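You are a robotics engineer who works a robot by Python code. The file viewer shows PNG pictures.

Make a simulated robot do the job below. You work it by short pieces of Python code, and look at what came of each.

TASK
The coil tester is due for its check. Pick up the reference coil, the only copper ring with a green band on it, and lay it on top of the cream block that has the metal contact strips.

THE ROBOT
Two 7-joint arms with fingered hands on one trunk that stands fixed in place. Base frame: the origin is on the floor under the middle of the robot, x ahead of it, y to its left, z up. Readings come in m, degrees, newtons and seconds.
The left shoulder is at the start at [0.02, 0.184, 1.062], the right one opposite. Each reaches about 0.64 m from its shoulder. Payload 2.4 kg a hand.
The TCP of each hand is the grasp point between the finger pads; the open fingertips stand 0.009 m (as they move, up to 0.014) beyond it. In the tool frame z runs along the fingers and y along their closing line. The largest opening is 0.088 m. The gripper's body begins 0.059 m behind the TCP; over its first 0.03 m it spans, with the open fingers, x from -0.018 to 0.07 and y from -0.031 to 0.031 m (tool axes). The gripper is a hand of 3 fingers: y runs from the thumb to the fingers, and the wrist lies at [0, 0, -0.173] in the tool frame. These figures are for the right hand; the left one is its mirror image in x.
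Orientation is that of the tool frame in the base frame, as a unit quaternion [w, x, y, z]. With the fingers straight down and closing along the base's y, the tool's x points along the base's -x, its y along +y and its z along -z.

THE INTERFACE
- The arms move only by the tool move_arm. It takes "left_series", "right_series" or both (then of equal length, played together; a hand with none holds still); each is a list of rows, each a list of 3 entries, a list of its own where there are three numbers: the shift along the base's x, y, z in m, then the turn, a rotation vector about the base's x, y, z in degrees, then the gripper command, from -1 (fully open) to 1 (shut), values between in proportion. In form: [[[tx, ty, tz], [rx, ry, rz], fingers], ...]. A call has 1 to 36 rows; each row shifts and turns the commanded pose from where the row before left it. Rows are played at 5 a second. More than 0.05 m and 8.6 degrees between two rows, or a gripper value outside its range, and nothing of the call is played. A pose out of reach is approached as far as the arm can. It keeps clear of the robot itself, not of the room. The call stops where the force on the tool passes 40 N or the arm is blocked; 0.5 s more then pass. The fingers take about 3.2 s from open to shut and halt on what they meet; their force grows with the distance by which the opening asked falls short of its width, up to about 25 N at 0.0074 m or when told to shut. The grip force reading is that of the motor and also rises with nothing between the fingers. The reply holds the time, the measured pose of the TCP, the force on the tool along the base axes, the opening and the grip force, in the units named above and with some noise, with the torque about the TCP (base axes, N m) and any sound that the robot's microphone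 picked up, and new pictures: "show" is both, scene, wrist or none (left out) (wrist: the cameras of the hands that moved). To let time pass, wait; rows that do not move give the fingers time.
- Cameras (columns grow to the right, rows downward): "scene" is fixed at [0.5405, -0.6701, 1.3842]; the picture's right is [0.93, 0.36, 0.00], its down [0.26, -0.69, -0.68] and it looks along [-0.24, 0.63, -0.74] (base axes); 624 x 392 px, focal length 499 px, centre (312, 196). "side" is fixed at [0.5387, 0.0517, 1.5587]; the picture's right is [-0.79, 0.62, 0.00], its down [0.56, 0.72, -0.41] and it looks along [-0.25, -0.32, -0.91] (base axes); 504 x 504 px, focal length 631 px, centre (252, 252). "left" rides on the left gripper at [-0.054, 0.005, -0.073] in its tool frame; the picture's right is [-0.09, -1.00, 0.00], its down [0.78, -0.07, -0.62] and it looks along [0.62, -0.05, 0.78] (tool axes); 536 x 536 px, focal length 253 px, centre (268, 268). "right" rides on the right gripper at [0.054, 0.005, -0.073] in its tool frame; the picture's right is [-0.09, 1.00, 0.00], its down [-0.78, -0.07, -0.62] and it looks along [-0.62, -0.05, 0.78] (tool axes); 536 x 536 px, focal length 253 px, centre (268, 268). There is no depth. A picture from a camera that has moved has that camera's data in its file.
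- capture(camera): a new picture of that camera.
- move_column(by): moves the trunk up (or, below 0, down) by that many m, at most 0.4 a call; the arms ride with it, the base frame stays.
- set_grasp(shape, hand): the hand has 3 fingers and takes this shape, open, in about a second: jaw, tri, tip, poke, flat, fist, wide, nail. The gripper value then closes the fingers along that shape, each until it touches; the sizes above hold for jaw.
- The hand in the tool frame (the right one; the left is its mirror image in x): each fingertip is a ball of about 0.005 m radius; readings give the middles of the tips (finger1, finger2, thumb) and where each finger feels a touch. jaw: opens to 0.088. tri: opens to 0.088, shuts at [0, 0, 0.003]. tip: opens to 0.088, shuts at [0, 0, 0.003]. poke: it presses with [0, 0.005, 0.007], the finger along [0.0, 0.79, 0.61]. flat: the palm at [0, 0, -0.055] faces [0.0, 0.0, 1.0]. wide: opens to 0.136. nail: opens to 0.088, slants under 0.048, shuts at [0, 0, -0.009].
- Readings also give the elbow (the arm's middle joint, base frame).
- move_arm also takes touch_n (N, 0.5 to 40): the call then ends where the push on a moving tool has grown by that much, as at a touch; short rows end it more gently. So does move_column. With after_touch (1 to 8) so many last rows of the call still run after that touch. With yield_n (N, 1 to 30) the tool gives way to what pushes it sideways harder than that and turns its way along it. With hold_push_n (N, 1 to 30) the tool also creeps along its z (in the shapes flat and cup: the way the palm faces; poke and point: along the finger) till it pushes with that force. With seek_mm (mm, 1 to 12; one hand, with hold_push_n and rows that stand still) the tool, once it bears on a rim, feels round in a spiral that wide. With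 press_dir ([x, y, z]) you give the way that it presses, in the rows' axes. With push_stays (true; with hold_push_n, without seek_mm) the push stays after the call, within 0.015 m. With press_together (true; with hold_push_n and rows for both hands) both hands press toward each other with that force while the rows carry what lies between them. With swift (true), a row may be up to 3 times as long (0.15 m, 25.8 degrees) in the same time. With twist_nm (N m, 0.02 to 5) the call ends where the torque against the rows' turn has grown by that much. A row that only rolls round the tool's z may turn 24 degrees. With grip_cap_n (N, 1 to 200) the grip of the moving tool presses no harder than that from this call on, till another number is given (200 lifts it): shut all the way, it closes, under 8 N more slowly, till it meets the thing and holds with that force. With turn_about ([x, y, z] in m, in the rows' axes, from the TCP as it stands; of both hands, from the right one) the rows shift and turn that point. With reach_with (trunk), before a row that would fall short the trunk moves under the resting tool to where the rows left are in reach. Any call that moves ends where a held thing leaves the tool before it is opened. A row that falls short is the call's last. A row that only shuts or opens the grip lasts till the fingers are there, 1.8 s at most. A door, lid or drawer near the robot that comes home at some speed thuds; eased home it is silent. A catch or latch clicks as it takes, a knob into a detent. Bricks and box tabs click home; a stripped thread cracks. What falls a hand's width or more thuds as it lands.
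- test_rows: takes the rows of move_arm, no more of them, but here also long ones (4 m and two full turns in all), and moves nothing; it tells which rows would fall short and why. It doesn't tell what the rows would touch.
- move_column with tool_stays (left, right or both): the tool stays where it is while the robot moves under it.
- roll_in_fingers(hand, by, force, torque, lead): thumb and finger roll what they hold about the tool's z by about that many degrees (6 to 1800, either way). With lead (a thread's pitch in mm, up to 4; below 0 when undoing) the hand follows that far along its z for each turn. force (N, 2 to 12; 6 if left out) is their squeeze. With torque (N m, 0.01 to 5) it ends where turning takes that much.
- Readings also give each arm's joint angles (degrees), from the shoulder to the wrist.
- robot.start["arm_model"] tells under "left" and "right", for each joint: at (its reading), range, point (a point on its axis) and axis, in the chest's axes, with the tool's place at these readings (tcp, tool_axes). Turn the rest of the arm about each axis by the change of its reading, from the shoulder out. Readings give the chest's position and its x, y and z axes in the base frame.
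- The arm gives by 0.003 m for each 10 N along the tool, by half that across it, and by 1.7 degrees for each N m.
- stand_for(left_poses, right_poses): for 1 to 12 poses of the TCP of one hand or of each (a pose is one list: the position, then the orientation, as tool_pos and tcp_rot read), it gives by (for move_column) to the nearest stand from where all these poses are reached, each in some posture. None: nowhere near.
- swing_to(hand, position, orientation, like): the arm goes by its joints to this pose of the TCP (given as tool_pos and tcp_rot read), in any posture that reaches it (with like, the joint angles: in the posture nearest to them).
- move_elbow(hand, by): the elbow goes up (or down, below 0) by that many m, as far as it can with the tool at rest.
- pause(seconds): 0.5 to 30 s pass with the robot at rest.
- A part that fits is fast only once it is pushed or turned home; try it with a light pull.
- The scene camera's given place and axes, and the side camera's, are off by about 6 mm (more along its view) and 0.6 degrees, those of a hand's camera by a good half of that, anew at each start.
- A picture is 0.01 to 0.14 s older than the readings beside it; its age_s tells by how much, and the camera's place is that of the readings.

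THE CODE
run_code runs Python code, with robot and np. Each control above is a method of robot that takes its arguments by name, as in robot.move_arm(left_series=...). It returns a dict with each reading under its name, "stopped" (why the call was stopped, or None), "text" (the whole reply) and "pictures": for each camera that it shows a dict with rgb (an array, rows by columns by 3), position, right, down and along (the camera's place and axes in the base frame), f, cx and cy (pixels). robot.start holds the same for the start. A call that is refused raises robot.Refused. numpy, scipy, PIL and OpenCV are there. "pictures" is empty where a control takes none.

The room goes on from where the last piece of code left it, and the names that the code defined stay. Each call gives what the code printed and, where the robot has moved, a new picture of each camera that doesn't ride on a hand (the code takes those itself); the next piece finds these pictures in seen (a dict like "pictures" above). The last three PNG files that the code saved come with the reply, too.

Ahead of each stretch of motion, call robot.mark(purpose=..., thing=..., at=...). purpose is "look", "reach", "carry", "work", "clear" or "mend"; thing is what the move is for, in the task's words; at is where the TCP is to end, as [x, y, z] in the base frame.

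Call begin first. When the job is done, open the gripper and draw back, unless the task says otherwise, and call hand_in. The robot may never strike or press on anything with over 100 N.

Request:
begin()

```text
The code runs in /workdir/runs/start0.
t: 0.0
left_tool_pos: [0.3256, -0.0052, 0.9276]
left_tcp_rot: [0.0, 0.0, 1.0, 0.0]
left_force: [-0.2, -0.9, -0.2]
left_torque: [-0.02, 0.06, -0.02]
left_opening: 0.0878
left_gripper_force: 0.1
left_shape: jaw
left_fingertips: [[-0.0085, 0.0487, 0.0032], [0.008, 0.0489, 0.0028], [0.0002, -0.05, 0.0032]]
left_joint angles: [114.5, 8.1, 67.6, 90.6, 115.2, 72.8, -16.3]
left_elbow: [0.2432, 0.1924, 1.1523]
right_tool_pos: [0.2136, -0.2464, 0.9139]
right_tcp_rot: [0.001, 0.0, 1.0, 0.0]
right_force: [-0.3, -1.0, -0.4]
right_torque: [0.02, -0.03, -0.01]
right_opening: 0.0882
right_gripper_force: 0.0
right_shape: jaw
right_fingertips: [[0.008, 0.049, 0.004], [-0.0076, 0.0488, 0.0037], [0.0006, -0.0498, 0.0028]]
right_joint angles: [166.9, 22.5, -9.9, 141.0, -43.7, -28.3, -65.4]
right_elbow: [0.0924, -0.2775, 1.2702]
trunk travel left (down, up): [-0.275, 0.555]
chest position: [-0.0003, -0.0005, 1.0643]
chest axes: [[1.0, -0.0002, -0.0002], [0.0002, 1.0, 0.0001], [0.0002, -0.0001, 1.0]]
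at 0 s; pictures: scene, side
```

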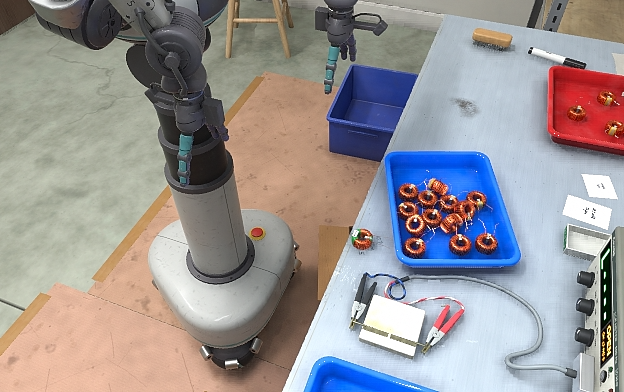

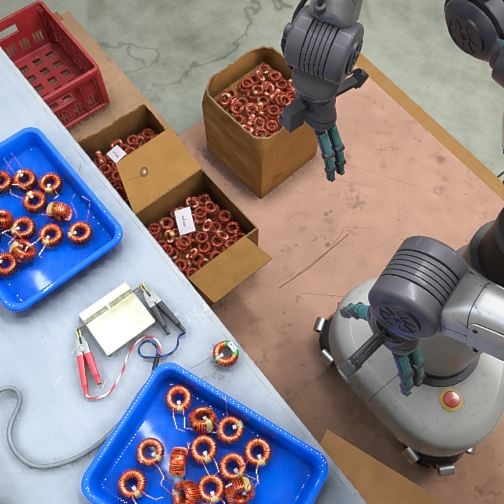

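```python
from PIL import Image
import cv2
print(robot.start.keys())
P={c:robot.capture(camera=c)['pictures'][c] for c in ['scene','side','left','right']}
def crop(p,box,s,name):
    im=Image.fromarray(p['rgb']).crop(box); im=im.resize((im.width*s,im.height*s),Image.BICUBIC); im.save(name)
crop(P['scene'],(330,210,480,370),6,'a.png')
crop(P['side'],(65,265,255,405),6,'b.png')
Image.fromarray(np.hstack([P['left']['rgb'],P['right']['rgb']])).save('c.png')
for c in P: print(c,{k:v for k,v in P[c].items() if k!='rgb'})
print(robot.start['arm_model'])
```

```text
dict_keys(['stopped', 'text', 't', 'left_tool_pos', 'left_tcp_rot', 'left_force', 'left_torque', 'left_opening', 'left_gripper_force', 'left_shape', 'left_fingertips', 'left_joint angles', 'left_elbow', 'right_tool_pos', 'right_tcp_rot', 'right_force', 'right_torque', 'right_opening', 'right_gripper_force', 'right_shape', 'right_fingertips', 'right_joint angles', 'right_elbow', 'trunk travel left (down, up)', 'chest position', 'chest axes', 'pictures', 'arm_model'])
scene {'position': array([ 0.5405, -0.6701,  1.3842]), 'right': array([0.9338, 0.3579, 0.    ]), 'down': array([ 0.2633, -0.6871, -0.6771]), 'along': array([-0.2423,  0.6323, -0.7358]), 'f': 498.6, 'cx': 312.0, 'cy': 196.0, 'age_s': 0.02}
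side {'position': array([0.5387, 0.0517, 1.5587]), 'right': array([-0.7859,  0.6184,  0.    ]), 'down': array([ 0.5636,  0.7163, -0.4115]), 'along': array([-0.2544, -0.3234, -0.9114]), 'f': 631.4, 'cx': 252.0, 'cy': 252.0, 'age_s': 0.029}
left {'position': array([ 3.801e-01, -3.000e-04,  9.994e-01]), 'right': array([ 0.085 , -0.9964,  0.001 ]), 'down': array([-0.7814, -0.0661,  0.6205]), 'along': array([-0.6182, -0.0535, -0.7842]), 'f': 252.9, 'cx': 268.0, 'cy': 268.0, 'age_s': 0.027}
right {'position': array([ 0.1585, -0.243 ,  0.9873]), 'right': array([ 8.570e-02,  9.964e-01, -5.000e-04]), 'down': array([ 0.7801, -0.0668,  0.622 ]), 'along': array([ 0.6197, -0.0536, -0.783 ]), 'f': 252.9, 'cx': 268.0, 'cy': 268.0, 'age_s': 0.039}
{'left': {'at': [114.5, 8.14, 67.62, 90.56, 115.21, 72.77, -16.25], 'range': [[-66.0, 170.0], [-23.0, 147.0], [-147.0, 147.0], [2.0, 144.0], [-164.0, 164.0], [-115.0, 115.0], [-172.0, 172.0]], 'point': [[0.0198, 0.1233, -0.0028], [0.0198, 0.1844, -0.0028], [0.0844, 0.1946, 0.0267], [0.2425, 0.1943, 0.0878], [0.2851, 0.133, 0.0776], [0.3254, -0.0046, 0.0332], [0.3254, -0.0046, -0.0218]], 'axis': [[0.0, -1.0, 0.0001], [-0.415, 0.0001, 0.9098], [-0.9007, -0.1417, -0.4108], [0.3346, 0.3768, -0.8637], [-0.2683, 0.9167, 0.296], [0.9598, 0.2805, 0.0012], [-0.0012, -0.0002, 1.0]], 'slides': [False, False, False, False, False, False, False], 'tcp': [0.3256, -0.0046, -0.1399], 'tool_axes': [[-1.0, -0.0007, -0.0012], [-0.0007, 1.0, 0.0002], [0.0012, 0.0002, -1.0]]}, 'right': {'at': [166.91, 22.48, -9.93, 140.99, -43.73, -28.34, -65.44], 'range': [[-66.0, 170.0], [-23.0, 147.0], [-147.0, 147.0], [2.0, 144.0], [-164.0, 164.0], [-115.0, 115.0], [-172.0, 172.0]], 'point': [[0.0198, -0.1231, -0.0028], [0.0198, -0.1842, -0.0028], [0.0348, -0.2117, 0.0618], [0.0945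, -0.2799, 0.205], [0.1477, -0.2755, 0.1518], [0.2126, -0.246, 0.0197], [0.2126, -0.246, -0.0353]], 'axis': [[0.0, -1.0, 0.0001], [0.9741, 0.0, -0.2263], [0.2091, -0.3823, 0.9001], [0.2532, 0.9102, 0.3278], [0.4321, 0.1967, -0.8801], [0.4153, -0.9097, 0.0006], [0.0004, -0.0004, -1.0]], 'slides': [False, False, False, False, False, False, False], 'tcp': [0.2127, -0.2461, -0.1534], 'tool_axes': [[-1.0, 0.0004, -0.0004], [0.0004, 1.0, -0.0004], [0.0004, -0.0004, -1.0]]}}
at 0 s; pictures: a.png, b.png, c.png
```

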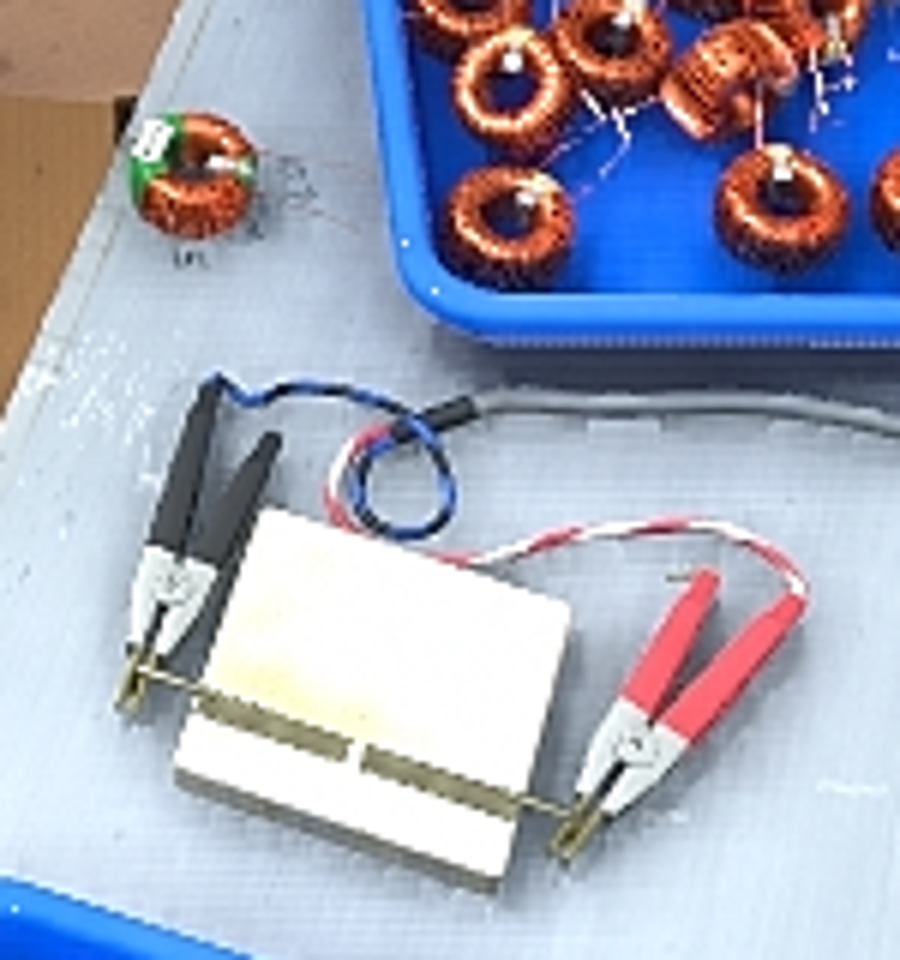

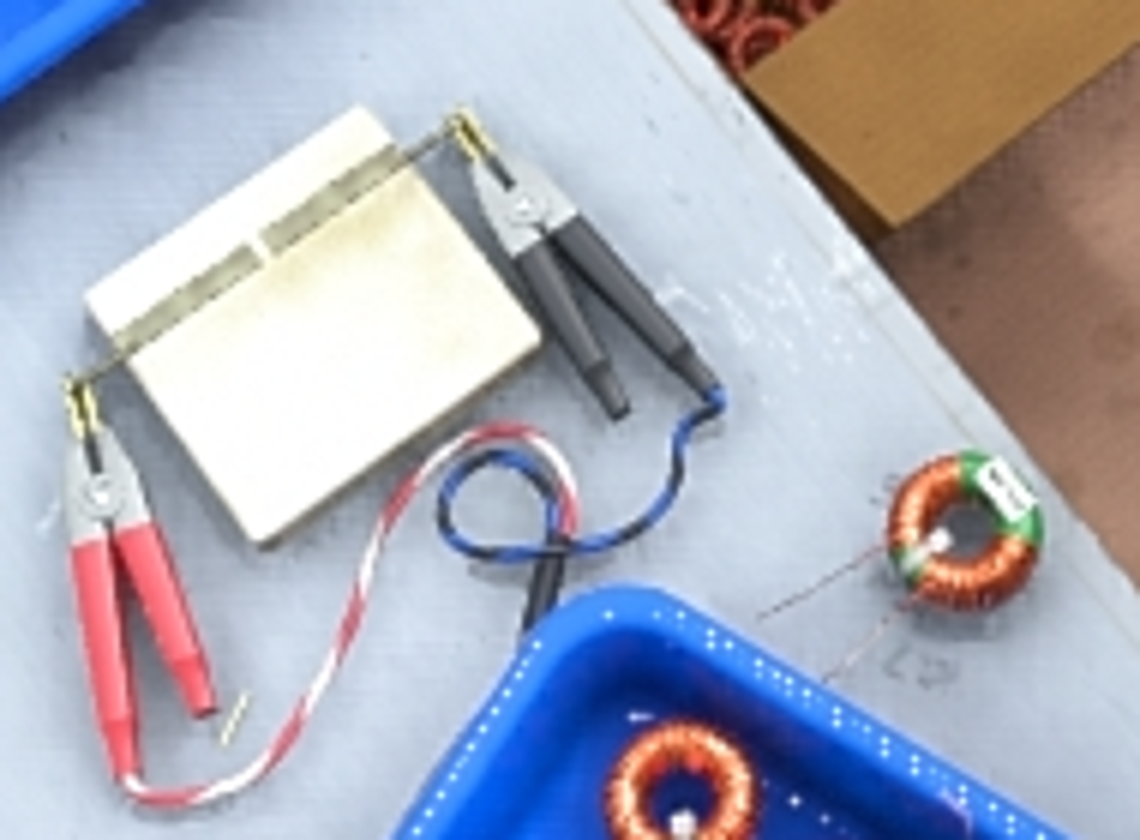

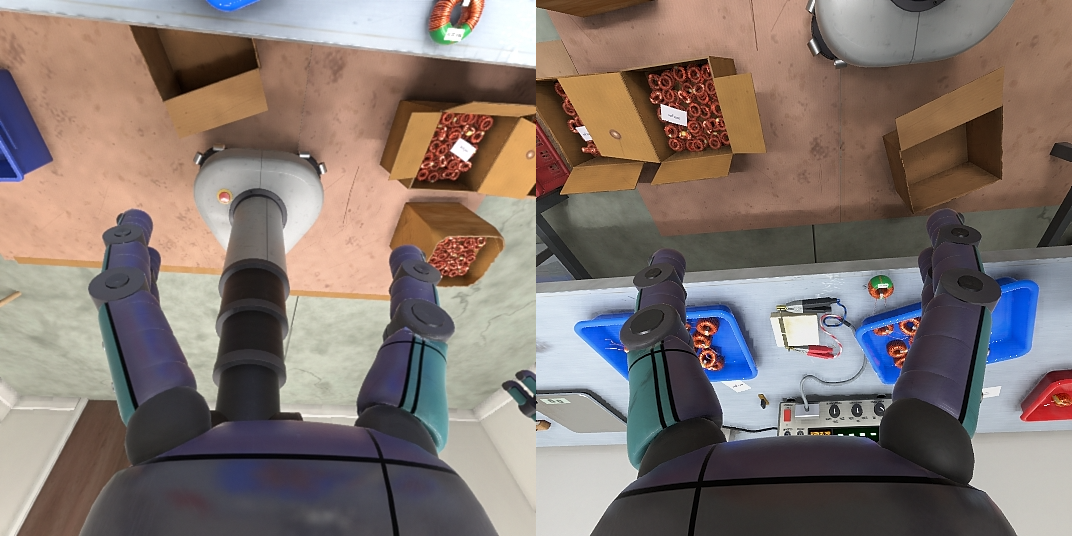

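```python
def ray(p,u,v):
    d=np.array(p['along'])+np.array(p['right'])*(u-p['cx'])/p['f']+np.array(p['down'])*(v-p['cy'])/p['f']
    return np.array(p['position']),d/np.linalg.norm(d)
def tri(rs):
    A=np.zeros((3,3));b=np.zeros(3)
    for o,d in rs:
        M=np.eye(3)-np.outer(d,d);A+=M;b+=M@o
    x=np.linalg.solve(A,b)
    return x,[round(float(np.linalg.norm(np.cross(x-o,d))),4) for o,d in rs]
def onz(p,u,v,z):
    o,d=ray(p,u,v);return o+d*(z-o[2])/d[2]
def proj(p,x):
    q=np.array(x)-p['position'];z=q@p['along']
    return p['cx']+p['f']*(q@p['right'])/z,p['cy']+p['f']*(q@p['down'])/z
np.set_printoptions(precision=4,suppress=True)
sc=lambda x,y:(330+x/6,210+y/6); sd=lambda x,y:(65+x/6,265+y/6)
pairs={'ring':((193,160),(965,525)),'label':((153,140),(1005,490)),'c1':((265,507),(540,342)),'c2':((572,603),(255,542)),'c3':((497,878),(85,295)),'c4':((175,765),(358,105)),'gap':((355,755),(260,250)),'scrap':((680,577),(235,718)),'blackpiv':((170,580),(523,205)),'redpiv':((632,745),(100,495)),'mark':((295,180),(920,665))}
for k,(a,b) in pairs.items():
    print(k,*tri([ray(P['scene'],*sc(*a)),ray(P['side'],*sd(*b))]))
crop(P['right'],(220,260,380,380),7,'a.png')
crop(P['left'],(410,0,500,70),10,'b.png')
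crop(P['side'],(180,325,255,390),14,'c.png')
```

```text
ring [ 0.4288 -0.1512  0.7143] [0.0042, 0.0042]
label [ 0.4169 -0.1512  0.7179] [0.004, 0.004]
c1 [ 0.4793 -0.2493  0.7084] [0.0038, 0.0038]
c2 [ 0.5588 -0.2498  0.7103] [0.0047, 0.0047]
c3 [ 0.5579 -0.3263  0.7066] [0.0047, 0.0047]
c4 [ 0.4793 -0.3262  0.7072] [0.0034, 0.0034]
gap [ 0.5189 -0.309   0.7091] [0.0042, 0.0042]
scrap [ 0.5844 -0.2232  0.6957] [0.0042, 0.0042]
blackpiv [ 0.463  -0.2794  0.7097] [0.0036, 0.0036]
redpiv [ 0.5809 -0.282   0.7085] [0.0047, 0.0047]
mark [ 0.4552 -0.1353  0.6983] [0.0049, 0.0049]
at 0 s; pictures: a.png, b.png, c.png
```

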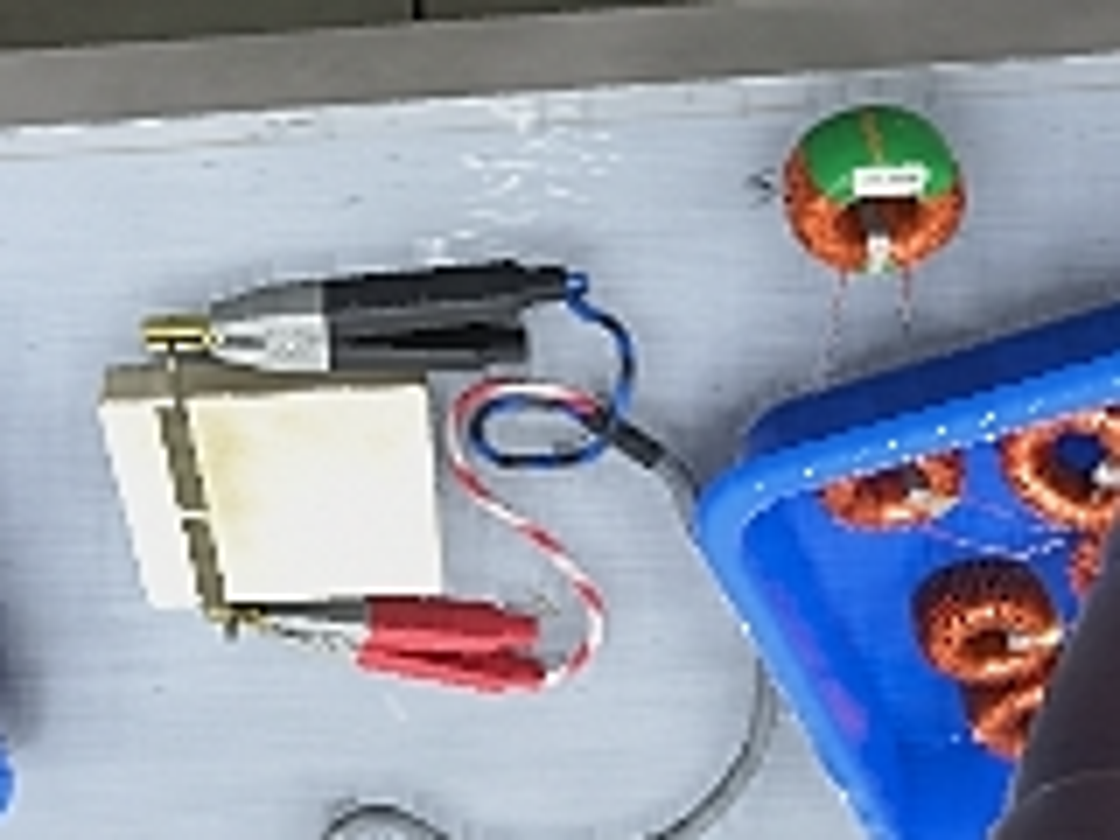

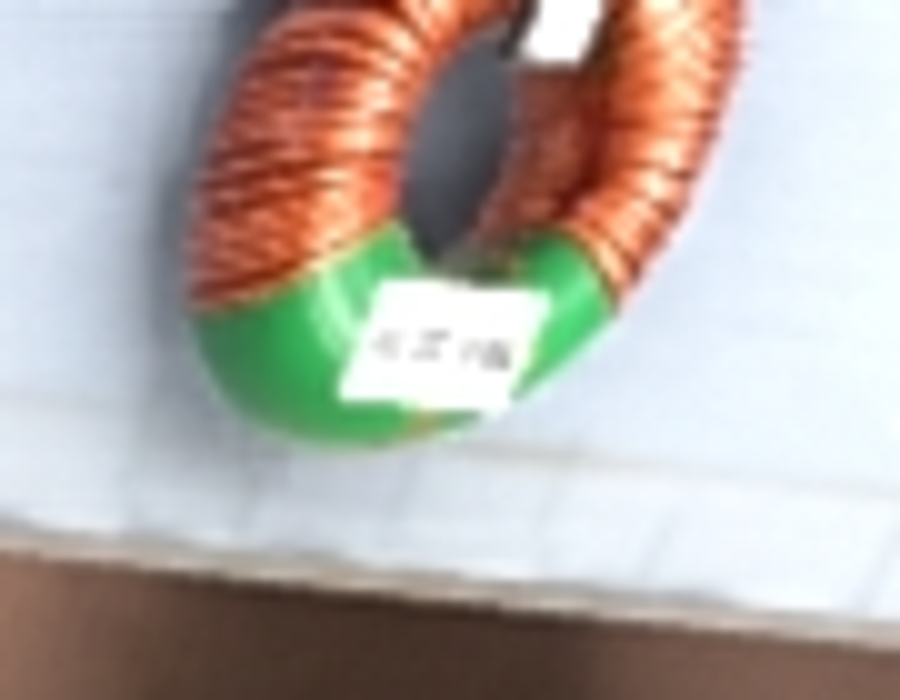

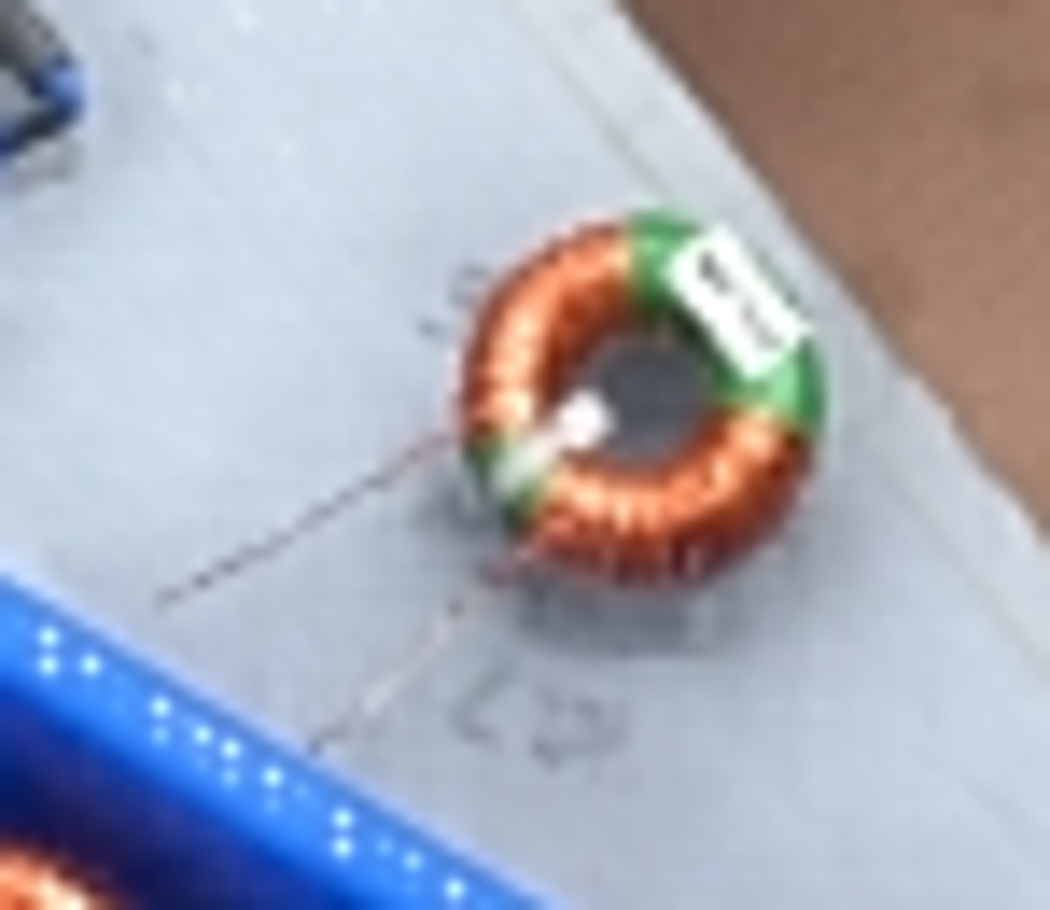

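```python
from scipy.spatial.transform import Rotation as Rot
rc=lambda x,y:(220+x/7,260+y/7); lc=lambda x,y:(410+x/10,y/10)
rp={'label':(890,180),'c1':(428,395),'c2':(443,592),'c3':(150,607),'c4':(100,402),'gap':(193,515)}
for k in rp:
    a,b=pairs[k]
    rs=[ray(P['scene'],*sc(*a)),ray(P['side'],*sd(*b)),ray(P['right'],*rc(*rp[k]))]
    if k=='label':
        rs.append(ray(P['left'],*lc(445,345))); print('LR',*tri(rs[2:]))
    print(k,*tri(rs), tri([rs[0],rs[2]]), tri([rs[1],rs[2]]))
# tray rim corner and edge
print('tray corner',tri([ray(P['scene'],*sc(420,305)),ray(P['side'],*sd(615,590)),ray(P['right'],*rc(705,500))]))
for uv in [(615,587),(700,605),(830,685),(1000,800)]:
    print(onz(P['side'],*sd(*uv),0.73))
for uv in [(160,605),(310,750),(450,435),(530,545)]:
    print('lead',onz(P['side'],180+uv[0]/14,325+uv[1]/14,0.70))
R0=Rot.from_quat([0,1,0,0])
def ori(tilt,yaw=0): return Rot.from_euler('z',yaw,degrees=True)*Rot.from_euler('y',-tilt,degrees=True)*R0
def q(R): x,y,z,w=R.as_quat(); return [w,x,y,z]
print(ori(25).as_matrix())
for t in [0,10,15,20,25,30,35]:
  for yaw in [0,-15]:
    r=robot.stand_for(right_poses=[[0.429,-0.151,0.705]+q(ori(t)),[0.429,-0.151,0.77]+q(ori(t)),[0.515,-0.282,0.72]+q(ori(t,yaw)),[0.515,-0.282,0.77]+q(ori(t,yaw))])
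    print(t,yaw,r['text'])
```

```text
LR [ 0.4142 -0.1509  0.718 ] [0.0004, 0.0004]
label [ 0.4158 -0.1509  0.7169] [0.0049, 0.0031, 0.0011, 0.0014] (array([ 0.4198, -0.148 ,  0.7123]), [0.0007, 0.0007]) (array([ 0.413 , -0.1511,  0.7189]), [0.0001, 0.0001])
c1 [ 0.4797 -0.2493  0.7103] [0.0037, 0.0042, 0.001] (array([ 0.4832, -0.2493,  0.7085]), [0.0002, 0.0002]) (array([ 0.4761, -0.2482,  0.7143]), [0.0008, 0.0008])
c2 [ 0.5588 -0.2496  0.7106] [0.0047, 0.0048, 0.0004] (array([ 0.5634, -0.249 ,  0.7081]), [0.0005, 0.0005]) (array([ 0.5541, -0.2489,  0.7139]), [0.0004, 0.0004])
c3 [ 0.5582 -0.3266  0.7097] [0.0045, 0.0053, 0.0014] (array([ 0.5625, -0.3276,  0.7085]), [0.0002, 0.0002]) (array([ 0.5532, -0.3245,  0.714 ]), [0.0015, 0.0015])
c4 [ 0.4794 -0.3266  0.708 ] [0.0034, 0.0035, 0.0006] (array([ 0.4822, -0.327 ,  0.7067]), [0.001, 0.001]) (array([ 0.4762, -0.3256,  0.7107]), [0.0008, 0.0008])
gap [ 0.5191 -0.3095  0.7111] [0.004, 0.0046, 0.0011] (array([ 0.5228, -0.3101,  0.7099]), [0.0006, 0.0006]) (array([ 0.515 , -0.308 ,  0.7148]), [0.0013, 0.0013])
tray corner (array([ 0.5016, -0.1858,  0.7277]), [0.0045, 0.0052, 0.0012])
[ 0.4963 -0.1846  0.73  ]
[ 0.4838 -0.1696  0.73  ]
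[ 0.4718 -0.1373  0.73  ]
[ 0.4576 -0.0942  0.73  ]
lead [ 0.4732 -0.1665  0.7   ]
lead [ 0.4701 -0.1458  0.7   ]
lead [ 0.4406 -0.1626  0.7   ]
lead [ 0.441  -0.1488  0.7   ]
[[-0.9063  0.      0.4226]
 [ 0.      1.      0.    ]
 [-0.4226  0.     -0.9063]]
0 0 by: None
0 -15 by: None
10 0 by: None
10 -15 by: None
15 0 by: None
15 -15 by: None
20 0 by: None
20 -15 by: None
25 0 by: -0.2
25 -15 by: -0.1
30 0 by: -0.2
30 -15 by: -0.2
35 0 by: -0.2
35 -15 by: -0.2
at 0 s; pictures: scene, side
```

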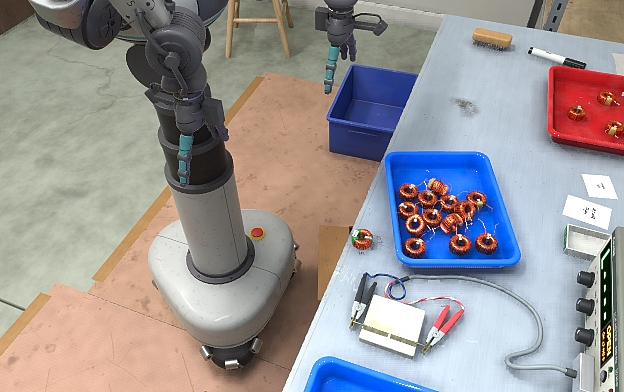

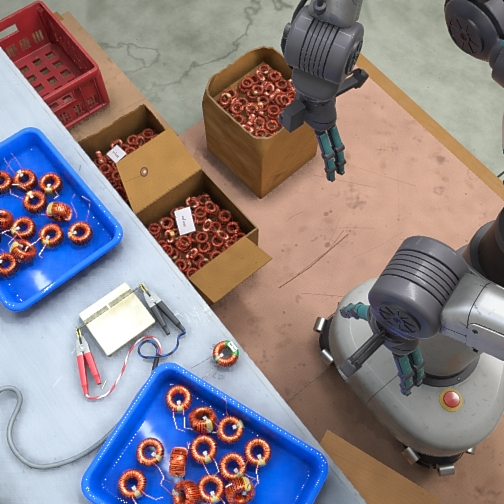

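```python
def path(p0,R_0,g0,pts,R_1,g1,n,ease=True):
    # bezier through control points, eased
    from math import comb
    C=np.array([p0]+list(pts),float);m=len(C)-1
    rv=(R_1*R_0.inv()).as_rotvec(degrees=True)
    s=np.linspace(0,1,n+1)
    if ease: s=s*s*(3-2*s)
    X=np.array([sum(comb(m,i)*t**i*(1-t)**(m-i)*C[i] for i in range(m+1)) for t in s])
    return [[(X[i+1]-X[i]).tolist(),(rv*(s[i+1]-s[i])).tolist(),float(g0+(g1-g0)*(i+1)/n)] for i in range(n)]
def Rof(r): w,x,y,z=r['right_tcp_rot']; return Rot.from_quat([x,y,z,w])
def rep(r):
    for k in r:
        if k.startswith('right') or k in('stopped','t','chest position') or 'sound' in k: print(k,r[k])
Rg=ori(25); zt=Rg.apply([0,0,1])
ringc=np.array([0.427,-0.151,0.708])
pre=ringc-0.008*zt-0.06*zt
print(pre)
robot.mark(purpose='reach',thing='reference coil (copper ring with the green band)',at=(ringc-0.008*zt).tolist())
r=robot.move_column(by=-0.13); rep(r)
p0=np.array(r['right_tool_pos'])
rows=path(p0,Rof(r),-1,[pre-0.05*zt,pre],Rg,-0.4,12)
t=robot.test_rows(right_series=rows);print(t['text'])
```

```text
[ 0.3983 -0.151   0.7696]
stopped None
t 2.1
right_tool_pos [0.2141, -0.2461, 0.7841]
right_tcp_rot [0.001, 0.0, 1.0, 0.0]
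right_force [-0.4, -0.1, 0.0]
right_torque [-0.03, 0.01, -0.02]
right_opening 0.0882
right_gripper_force 0.0
right_shape jaw
right_fingertips [[0.008, 0.049, 0.004], [-0.0076, 0.0488, 0.0037], [0.0006, -0.0498, 0.0028]]
right_joint angles [167.0, 22.6, -9.9, 140.9, -43.6, -28.5, -65.5]
right_elbow [0.0944, -0.2793, 1.1396]
chest position [0.0006, 0.0011, 0.9333]
every row is in reach
right fingertips at the last pose, as now bent (base frame): [[0.391, -0.102, 0.761], [0.406, -0.102, 0.768], [0.398, -0.201, 0.765]]
at 2 s; pictures: scene, side
```

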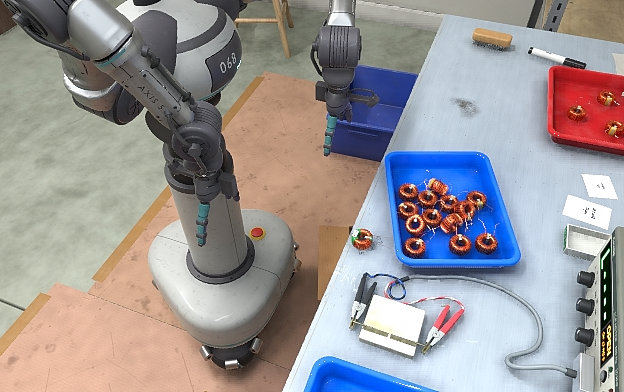

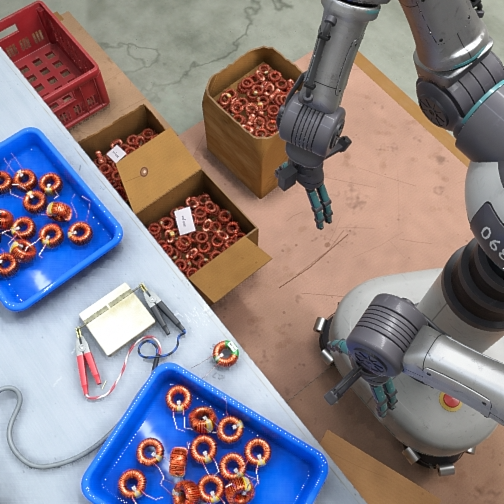

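```python
P1={c:robot.capture(camera=c)['pictures'][c] for c in ['right']}
r=robot.move_arm(right_series=rows,show='both'); rep(r)
P2=r['pictures']; print(P2.keys())
crop(P2['right'],(0,0,536,536),2,'a.png')
crop(P1['right'],(150,300,450,460),4,'b.png')
print(proj(P2['right'],ringc))
```

```text
stopped None
t 5.6
right_tool_pos [0.3969, -0.151, 0.769]
right_tcp_rot [0.216, 0.001, 0.976, 0.0]
right_force [0.6, 0.2, -0.2]
right_torque [0.01, 0.02, 0.01]
right_opening 0.0616
right_gripper_force 0.0
right_shape jaw
right_fingertips [[0.0081, 0.0355, 0.0041], [-0.0083, 0.0359, 0.0035], [-0.0003, -0.0358, 0.0033]]
right_joint angles [140.9, -2.9, 5.6, 110.8, -36.9, -6.4, -48.1]
right_elbow [0.1931, -0.1703, 1.1016]
right joints allow a turn about the tool's z of [320.0, -160.0]
chest position [0.0006, 0.0011, 0.9332]
dict_keys(['scene', 'right'])
(np.float64(269.05425131073656), np.float64(193.27158963279757))
at 6 s; pictures: scene, side, a.png, b.png
```

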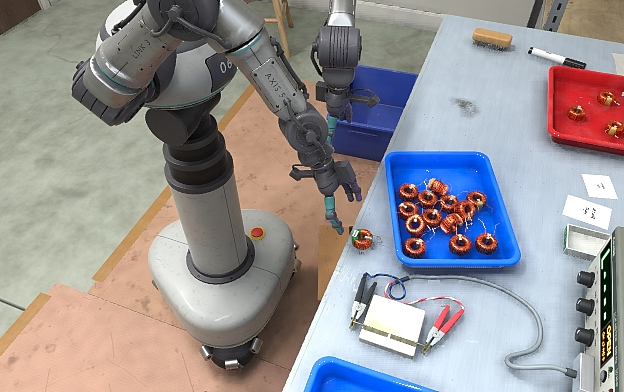

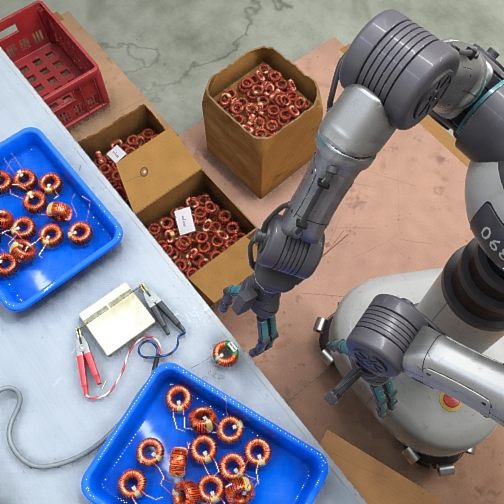

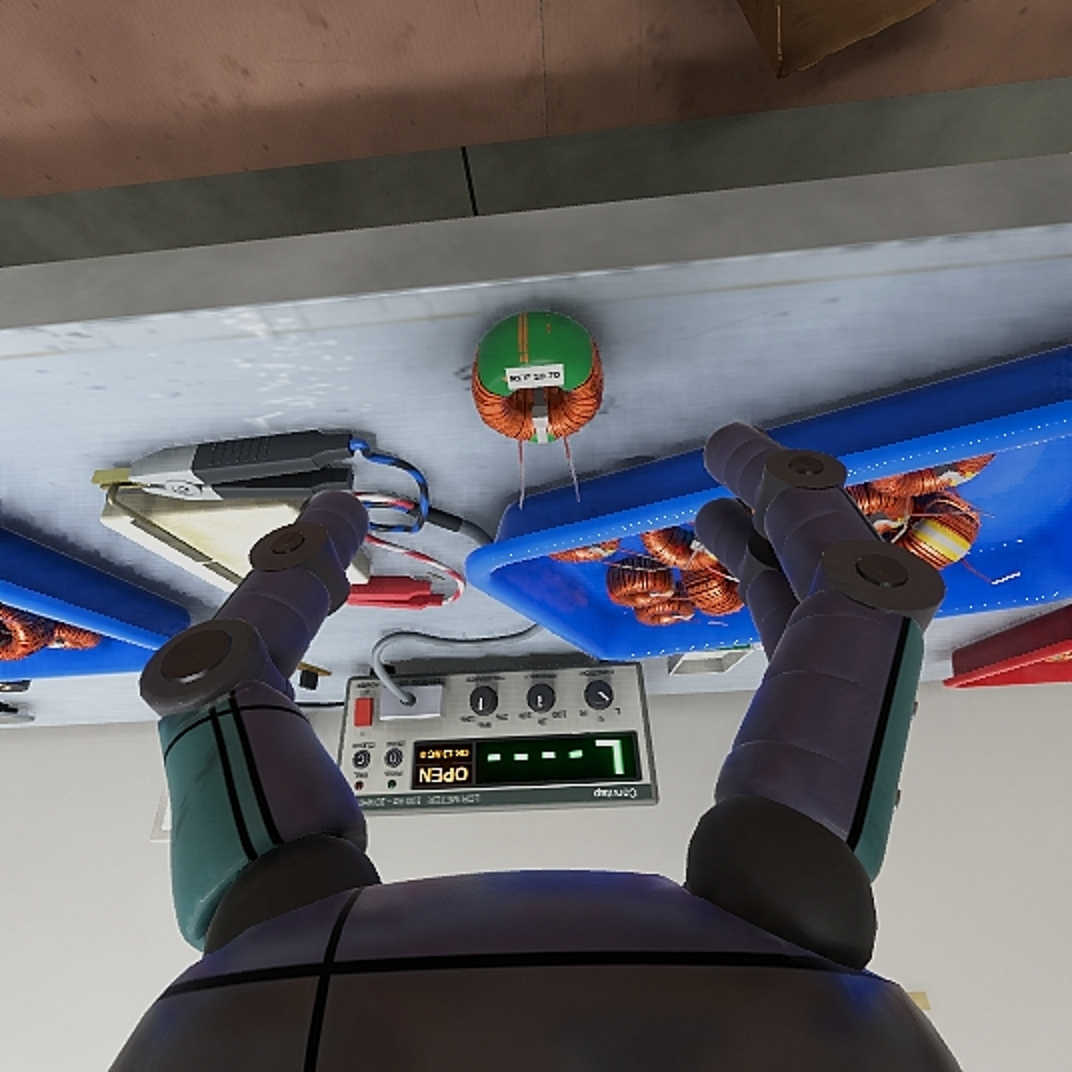

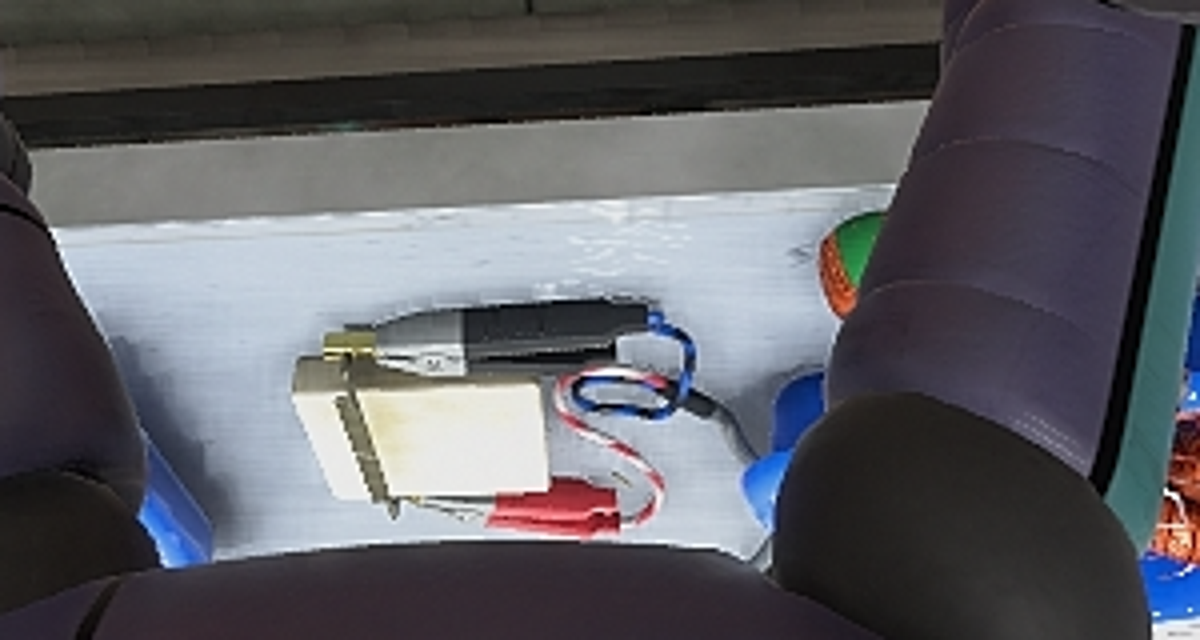

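```python
p=P2['right']
print('label',*tri([ray(p,535/2,377/2),ray(P['left'],*lc(445,345)),ray(P['right'],*rc(890,180))]))
print('label side',*tri([ray(p,535/2,377/2),ray(P['side'],*sd(1005,490))]))
print('lead1',*tri([ray(p,521/2,508/2),ray(P['side'],180+160/14,325+605/14)]))
print('lead2',*tri([ray(p,579/2,501/2),ray(P['side'],180+310/14,325+750/14)]))
print('lead1 root',*tri([ray(p,521/2,443/2),ray(P['side'],180+450/14,325+435/14)]))
print('ring centre side', onz(P['side'],180+645/14,325+400/14,0.707))
for uv in [(0,330),(350,293),(700,260),(1070,224)]:
    print('edge',[onz(p,uv[0]/2,uv[1]/2,z)[:2] for z in (0.69,0.695,0.70)])
for uv in [(0,545),(450,595),(900,645)]:
    print('edgeL',[onz(P['left'],*lc(*uv),z)[:2] for z in (0.69,0.695,0.70)])
for uv in [(665,0),(880,265),(1140,590)]:
    print('edgeS',[onz(P['side'],*sd(*uv),z)[:2] for z in (0.69,0.695,0.70)])
r1=lambda x,y:(150+x/4,300+y/4)
for k,uv in {'c1':(541,383),'c4':(292,393),'c3':(335,497)}.items():
    print(k,tri([ray(P1['right'],*r1(*uv)),ray(P['right'],*rc(*rp[k])),ray(P['side'],*sd(*pairs[k][1]))]))
Rm=Rof(r)
for f in r['right_fingertips']:
    x=np.array(r['right_tool_pos'])+Rm.apply(f); print(x,np.array(proj(p,x))*2, proj(seen['side'],x),proj(seen['scene'],x))
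im=cv2.resize(p['rgb'][140:270,210:330],None,fx=8,fy=8,interpolation=cv2.INTER_CUBIC)
c=np.array([0.4265,-0.151,0.706])
for dz,rad in [(-0.0105,0.013),(-0.007,0.0165),(0,0.018),(0.007,0.0165),(0.0105,0.013)]:
    for a in np.linspace(0,2*np.pi,60):
        u,v=proj(p,c+[rad*np.cos(a),rad*np.sin(a),dz]); cv2.circle(im,(int((u-210)*8),int((v-140)*8)),2,(255,255,0),-1)
Image.fromarray(im).save('a.png')
crop(seen['scene'],(290,150,400,270),8,'b.png')
crop(seen['side'],(195,275,305,385),8,'c.png')
```

```text
label [ 0.4142 -0.151   0.7175] [0.0006, 0.0006, 0.0005]
label side [ 0.4129 -0.1513  0.718 ] [0.0001, 0.0001]
lead1 [ 0.4748 -0.1613  0.7205] [0.0, 0.0]
lead2 [ 0.4718 -0.1406  0.7212] [0.0004, 0.0004]
lead1 root [ 0.4424 -0.1582  0.7161] [0.0004, 0.0004]
ring centre side [ 0.4242 -0.1518  0.707 ]
edge [array([ 0.4058, -0.3024]), array([ 0.4021, -0.2961]), array([ 0.3984, -0.2898])]
edge [array([ 0.4046, -0.2   ]), array([ 0.401 , -0.1978]), array([ 0.3974, -0.1956])]
edge [array([ 0.4048, -0.106 ]), array([ 0.4011, -0.1077]), array([ 0.3975, -0.1093])]
edge [array([ 0.4046, -0.0139]), array([ 0.4009, -0.0193]), array([ 0.3973, -0.0247])]
edgeL [array([ 0.4012, -0.1321]), array([ 0.4009, -0.13  ]), array([ 0.4005, -0.1279])]
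edgeL [array([ 0.4013, -0.1761]), array([ 0.401 , -0.1732]), array([ 0.4006, -0.1704])]
edgeL [array([ 0.4015, -0.2209]), array([ 0.4011, -0.2173]), array([ 0.4008, -0.2137])]
edgeS [array([ 0.3989, -0.3102]), array([ 0.3997, -0.3081]), array([ 0.4005, -0.3061])]
edgeS [array([ 0.3984, -0.2212]), array([ 0.3992, -0.2197]), array([ 0.4001, -0.2181])]
edgeS [array([ 0.3985, -0.1197]), array([ 0.3993, -0.1187]), array([ 0.4002, -0.1177])]
c1 (array([ 0.4763, -0.2481,  0.7119]), [0.0021, 0.0022, 0.0006])
c4 (array([ 0.4763, -0.3253,  0.7103]), [0.0009, 0.0012, 0.0003])
c3 (array([ 0.5536, -0.3246,  0.7125]), [0.0013, 0.0022, 0.001])
[ 0.3914 -0.1155  0.7619] [736.3725 458.3042] (np.float64(261.58169781757476), np.float64(348.5836242297641)) (np.float64(346.95800450547597), np.float64(196.60659038824613))
[ 0.406  -0.1151  0.7693] [725.888  533.4815] (np.float64(252.90032518374525), np.float64(354.10450884382493)) (np.float64(355.54553929427084), np.float64(195.7429637699583))
[ 0.3985 -0.1868  0.7661] [353.0294 526.4101] (np.float64(223.79869033869034), np.float64(309.67577214207887)) (np.float64(337.3243395569502), np.float64(226.76382180173007))
at 6 s; pictures: a.png, b.png, c.png
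```

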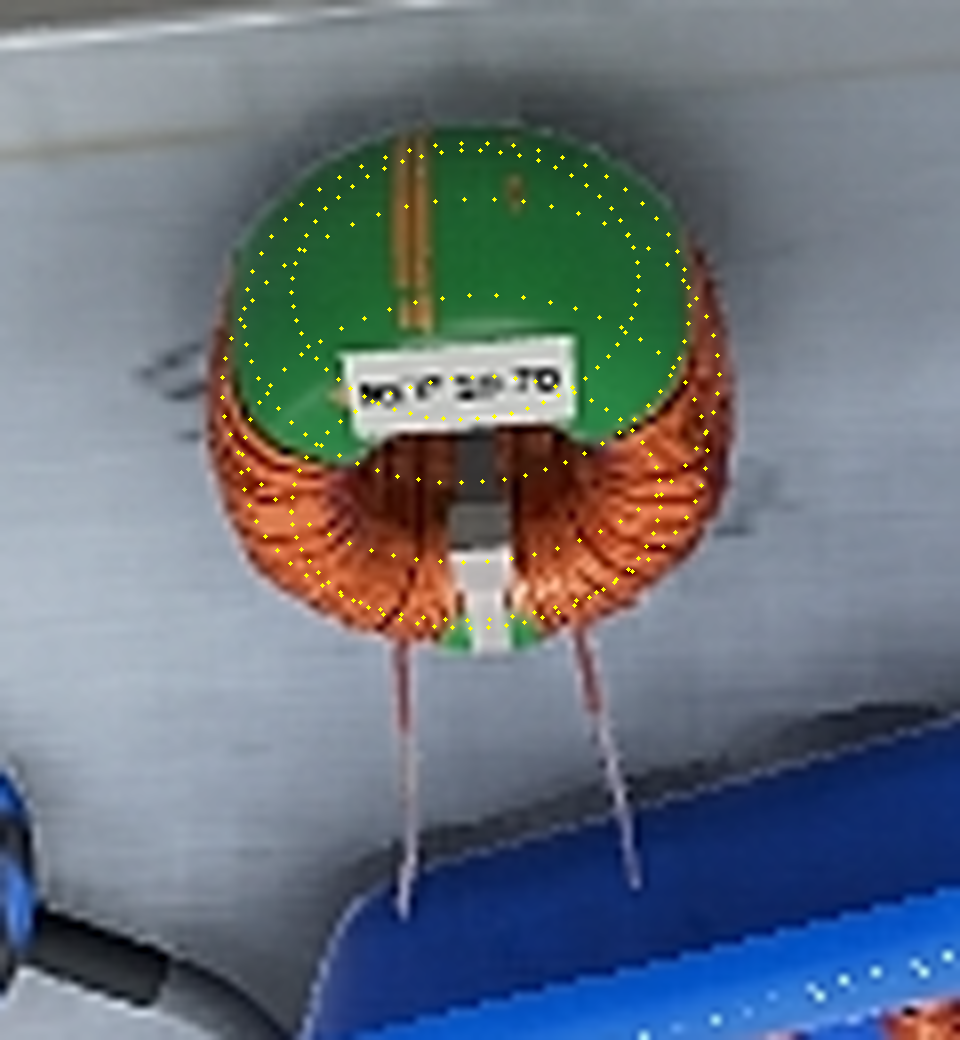

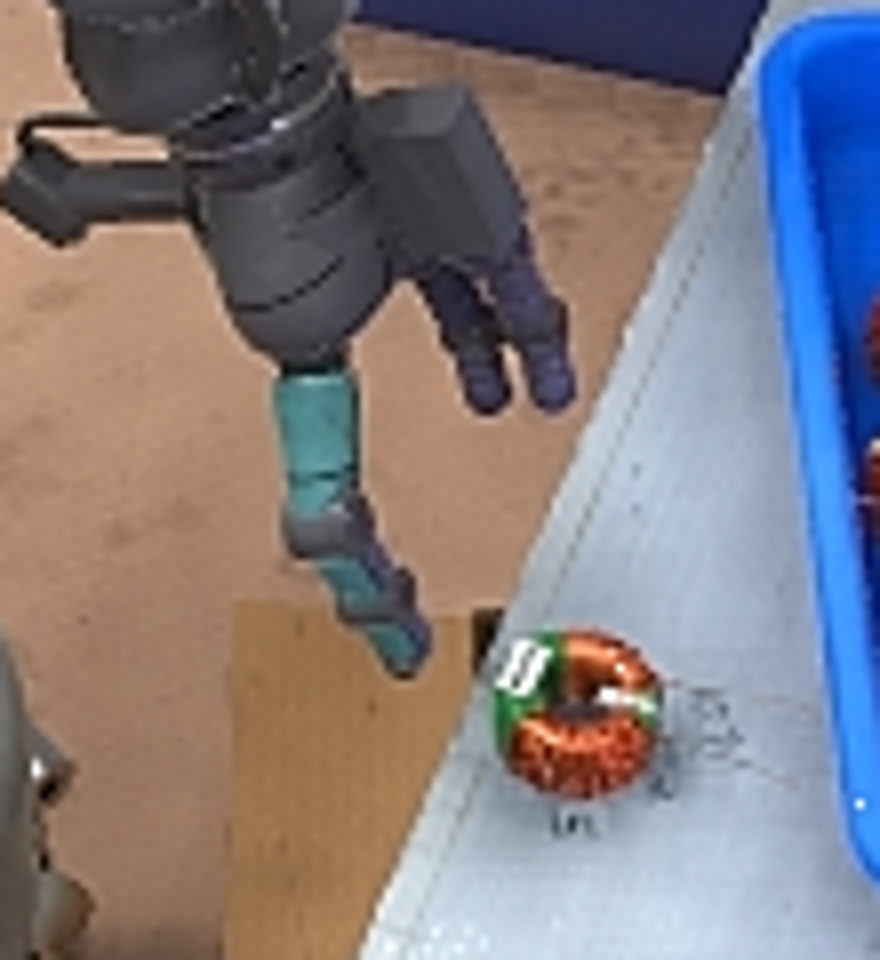

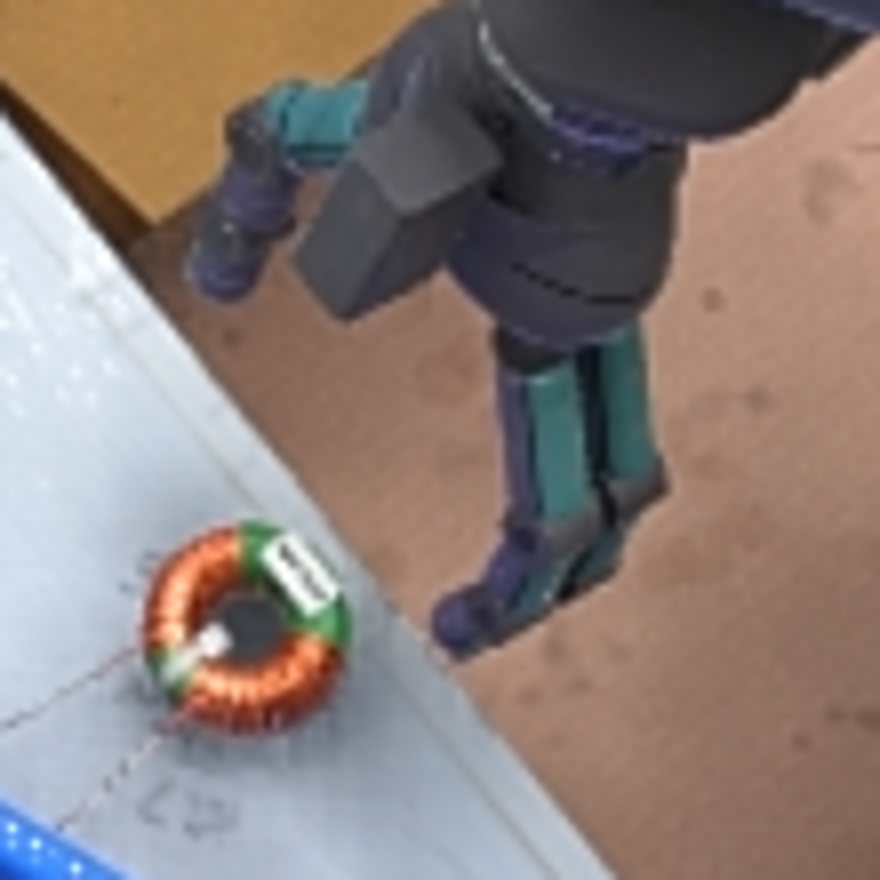

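```python
ringc=np.array([0.4262,-0.151,0.7062])
grasp=ringc-0.0035*zt
robot.mark(purpose='reach',thing='reference coil (copper ring with the green band)',at=grasp.tolist())
p0=np.array(r['right_tool_pos'])
rows=path(p0,Rg,-0.4,[grasp],Rg,-0.25,8)
r=robot.move_arm(right_series=rows,show='wrist'); rep(r)
crop(r['pictures']['right'],(100,130,436,400),3,'a.png')
if r['stopped'] is None and np.linalg.norm(r['right_force'])<3 and np.linalg.norm(np.array(r['right_tool_pos'])-grasp)<0.0025:
    rows=[[[0,0,0],[0,0,0],g] for g in (0.1,0.5,1.0)]
    r=robot.move_arm(right_series=rows,grip_cap_n=10,show='wrist'); rep(r)
    crop(r['pictures']['right'],(100,130,436,400),3,'b.png')
```

```text
stopped None
t 7.6
right_tool_pos [0.4245, -0.1505, 0.7118]
right_tcp_rot [0.217, 0.002, 0.976, 0.003]
right_force [0.1, -1.4, 9.6]
right_torque [0.29, 0.11, 0.03]
right_opening 0.0544
right_gripper_force 0.0
right_shape jaw
right_fingertips [[0.0079, 0.0329, 0.0032], [-0.0085, 0.0326, 0.0042], [0.0, -0.0339, 0.0029]]
right_touch [[0.0109, 0.0353, 0.0066], None, None]
right_joint angles [126.0, -5.3, 2.7, 99.0, -36.8, -2.3, -47.3]
right_elbow [0.2287, -0.1623, 1.0526]
right joints allow a turn about the tool's z of [330.0, -160.0]
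chest position [0.0001, 0.0012, 0.9333]
at 8 s; pictures: scene, side, a.png
```

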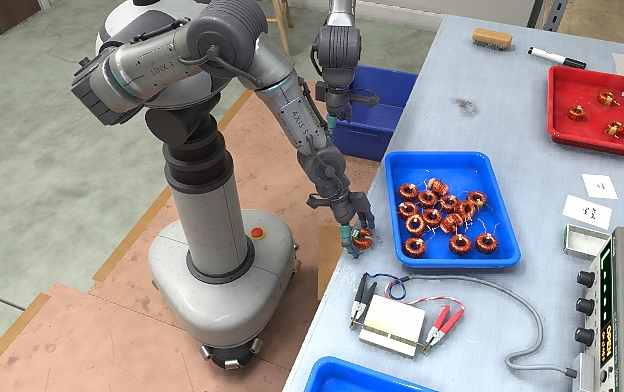

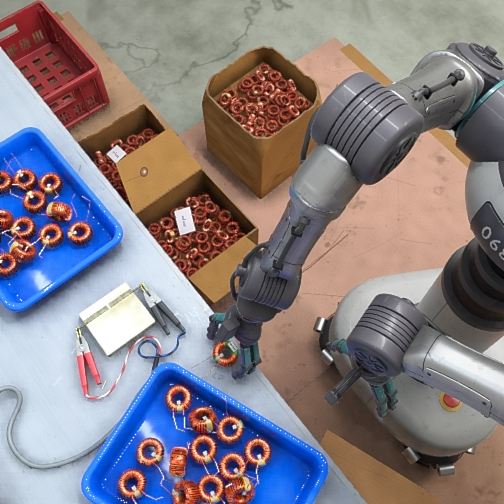

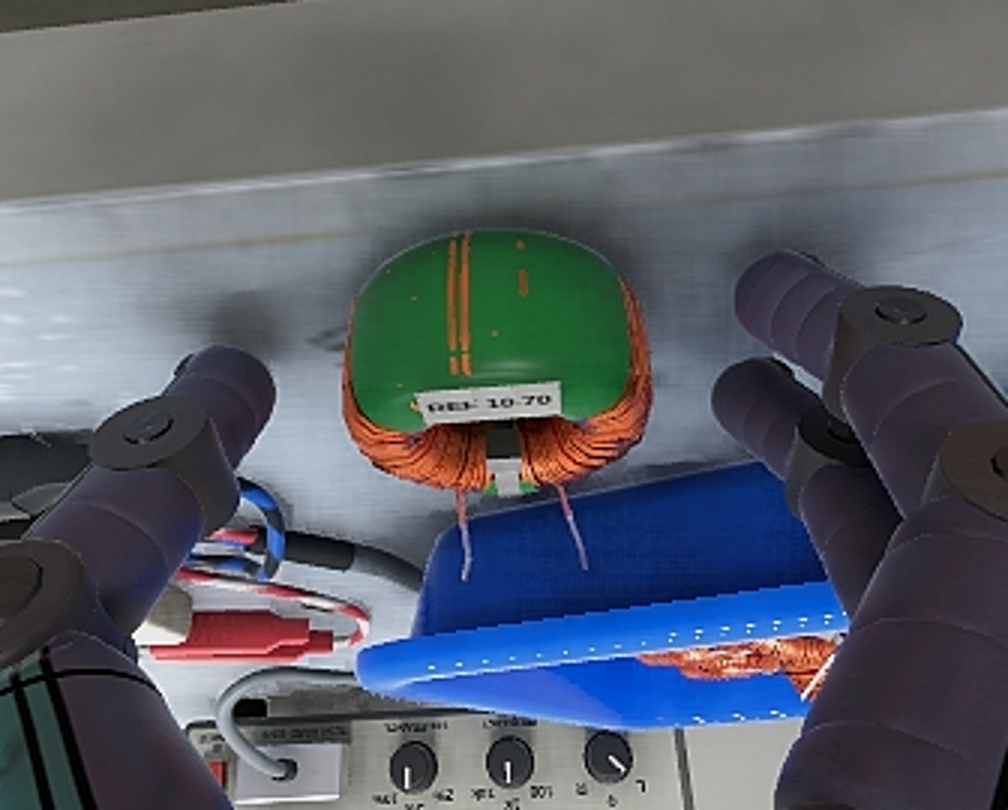

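```python
P3=r['pictures']['right']; Rm=Rof(r)
c3=lambda x,y:(100+x/3,130+y/3)
print('touch',np.array(r['right_tool_pos'])+Rm.apply(r['right_touch'][0]))
print('label',*tri([ray(P3,*c3(490,402)),ray(P2['right'],535/2,377/2)]))
print('label',*tri([ray(P3,*c3(490,402)),ray(P2['right'],535/2,377/2),ray(P['left'],*lc(445,345))]))
for uv in [(0,203),(500,155),(1000,108)]:
    print('edge',[onz(P3,*c3(*uv),z)[:2] for z in (0.695,0.698,0.701)])
tips=[np.array(r['right_tool_pos'])+Rm.apply(f) for f in r['right_fingertips']]
print(tips)
def over(p,box,s,pts,name):
    im=cv2.resize(p['rgb'][box[1]:box[3],box[0]:box[2]],None,fx=s,fy=s,interpolation=cv2.INTER_CUBIC)
    for x,rad in pts:
        u,v=proj(p,x); d=(x-p['position'])@p['along']
        cv2.circle(im,(int((u-box[0])*s),int((v-box[1])*s)),max(2,int(rad/d*p['f']*s)),(255,255,0),1)
    Image.fromarray(im).save(name)
pts=[(t,0.005) for t in tips]+[(np.array([0.4262,-0.151,0.71]),0.0185)]
over(seen['side'],(195,310,275,390),12,pts,'a.png')
over(seen['scene'],(325,195,395,270),12,pts,'b.png')
over(P3,(100,130,436,400),3,pts,'c.png')
```

```text
touch [ 0.4175 -0.1151  0.7014]
label [ 0.4091 -0.1511  0.7216] [0.0001, 0.0001]
label [ 0.4142 -0.1513  0.718 ] [0.0009, 0.001, 0.0003]
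edge [array([ 0.4043, -0.2038]), array([ 0.4014, -0.2009]), array([ 0.3984, -0.1981])]
edge [array([ 0.404 , -0.1487]), array([ 0.4011, -0.1486]), array([ 0.3981, -0.1484])]
edge [array([ 0.4039, -0.0974]), array([ 0.4009, -0.0999]), array([ 0.398 , -0.1023])]
[array([ 0.4188, -0.1175,  0.7058]), array([ 0.4341, -0.1179,  0.7118]), array([ 0.4256, -0.1844,  0.7089])]
at 8 s; pictures: a.png, b.png, c.png
```

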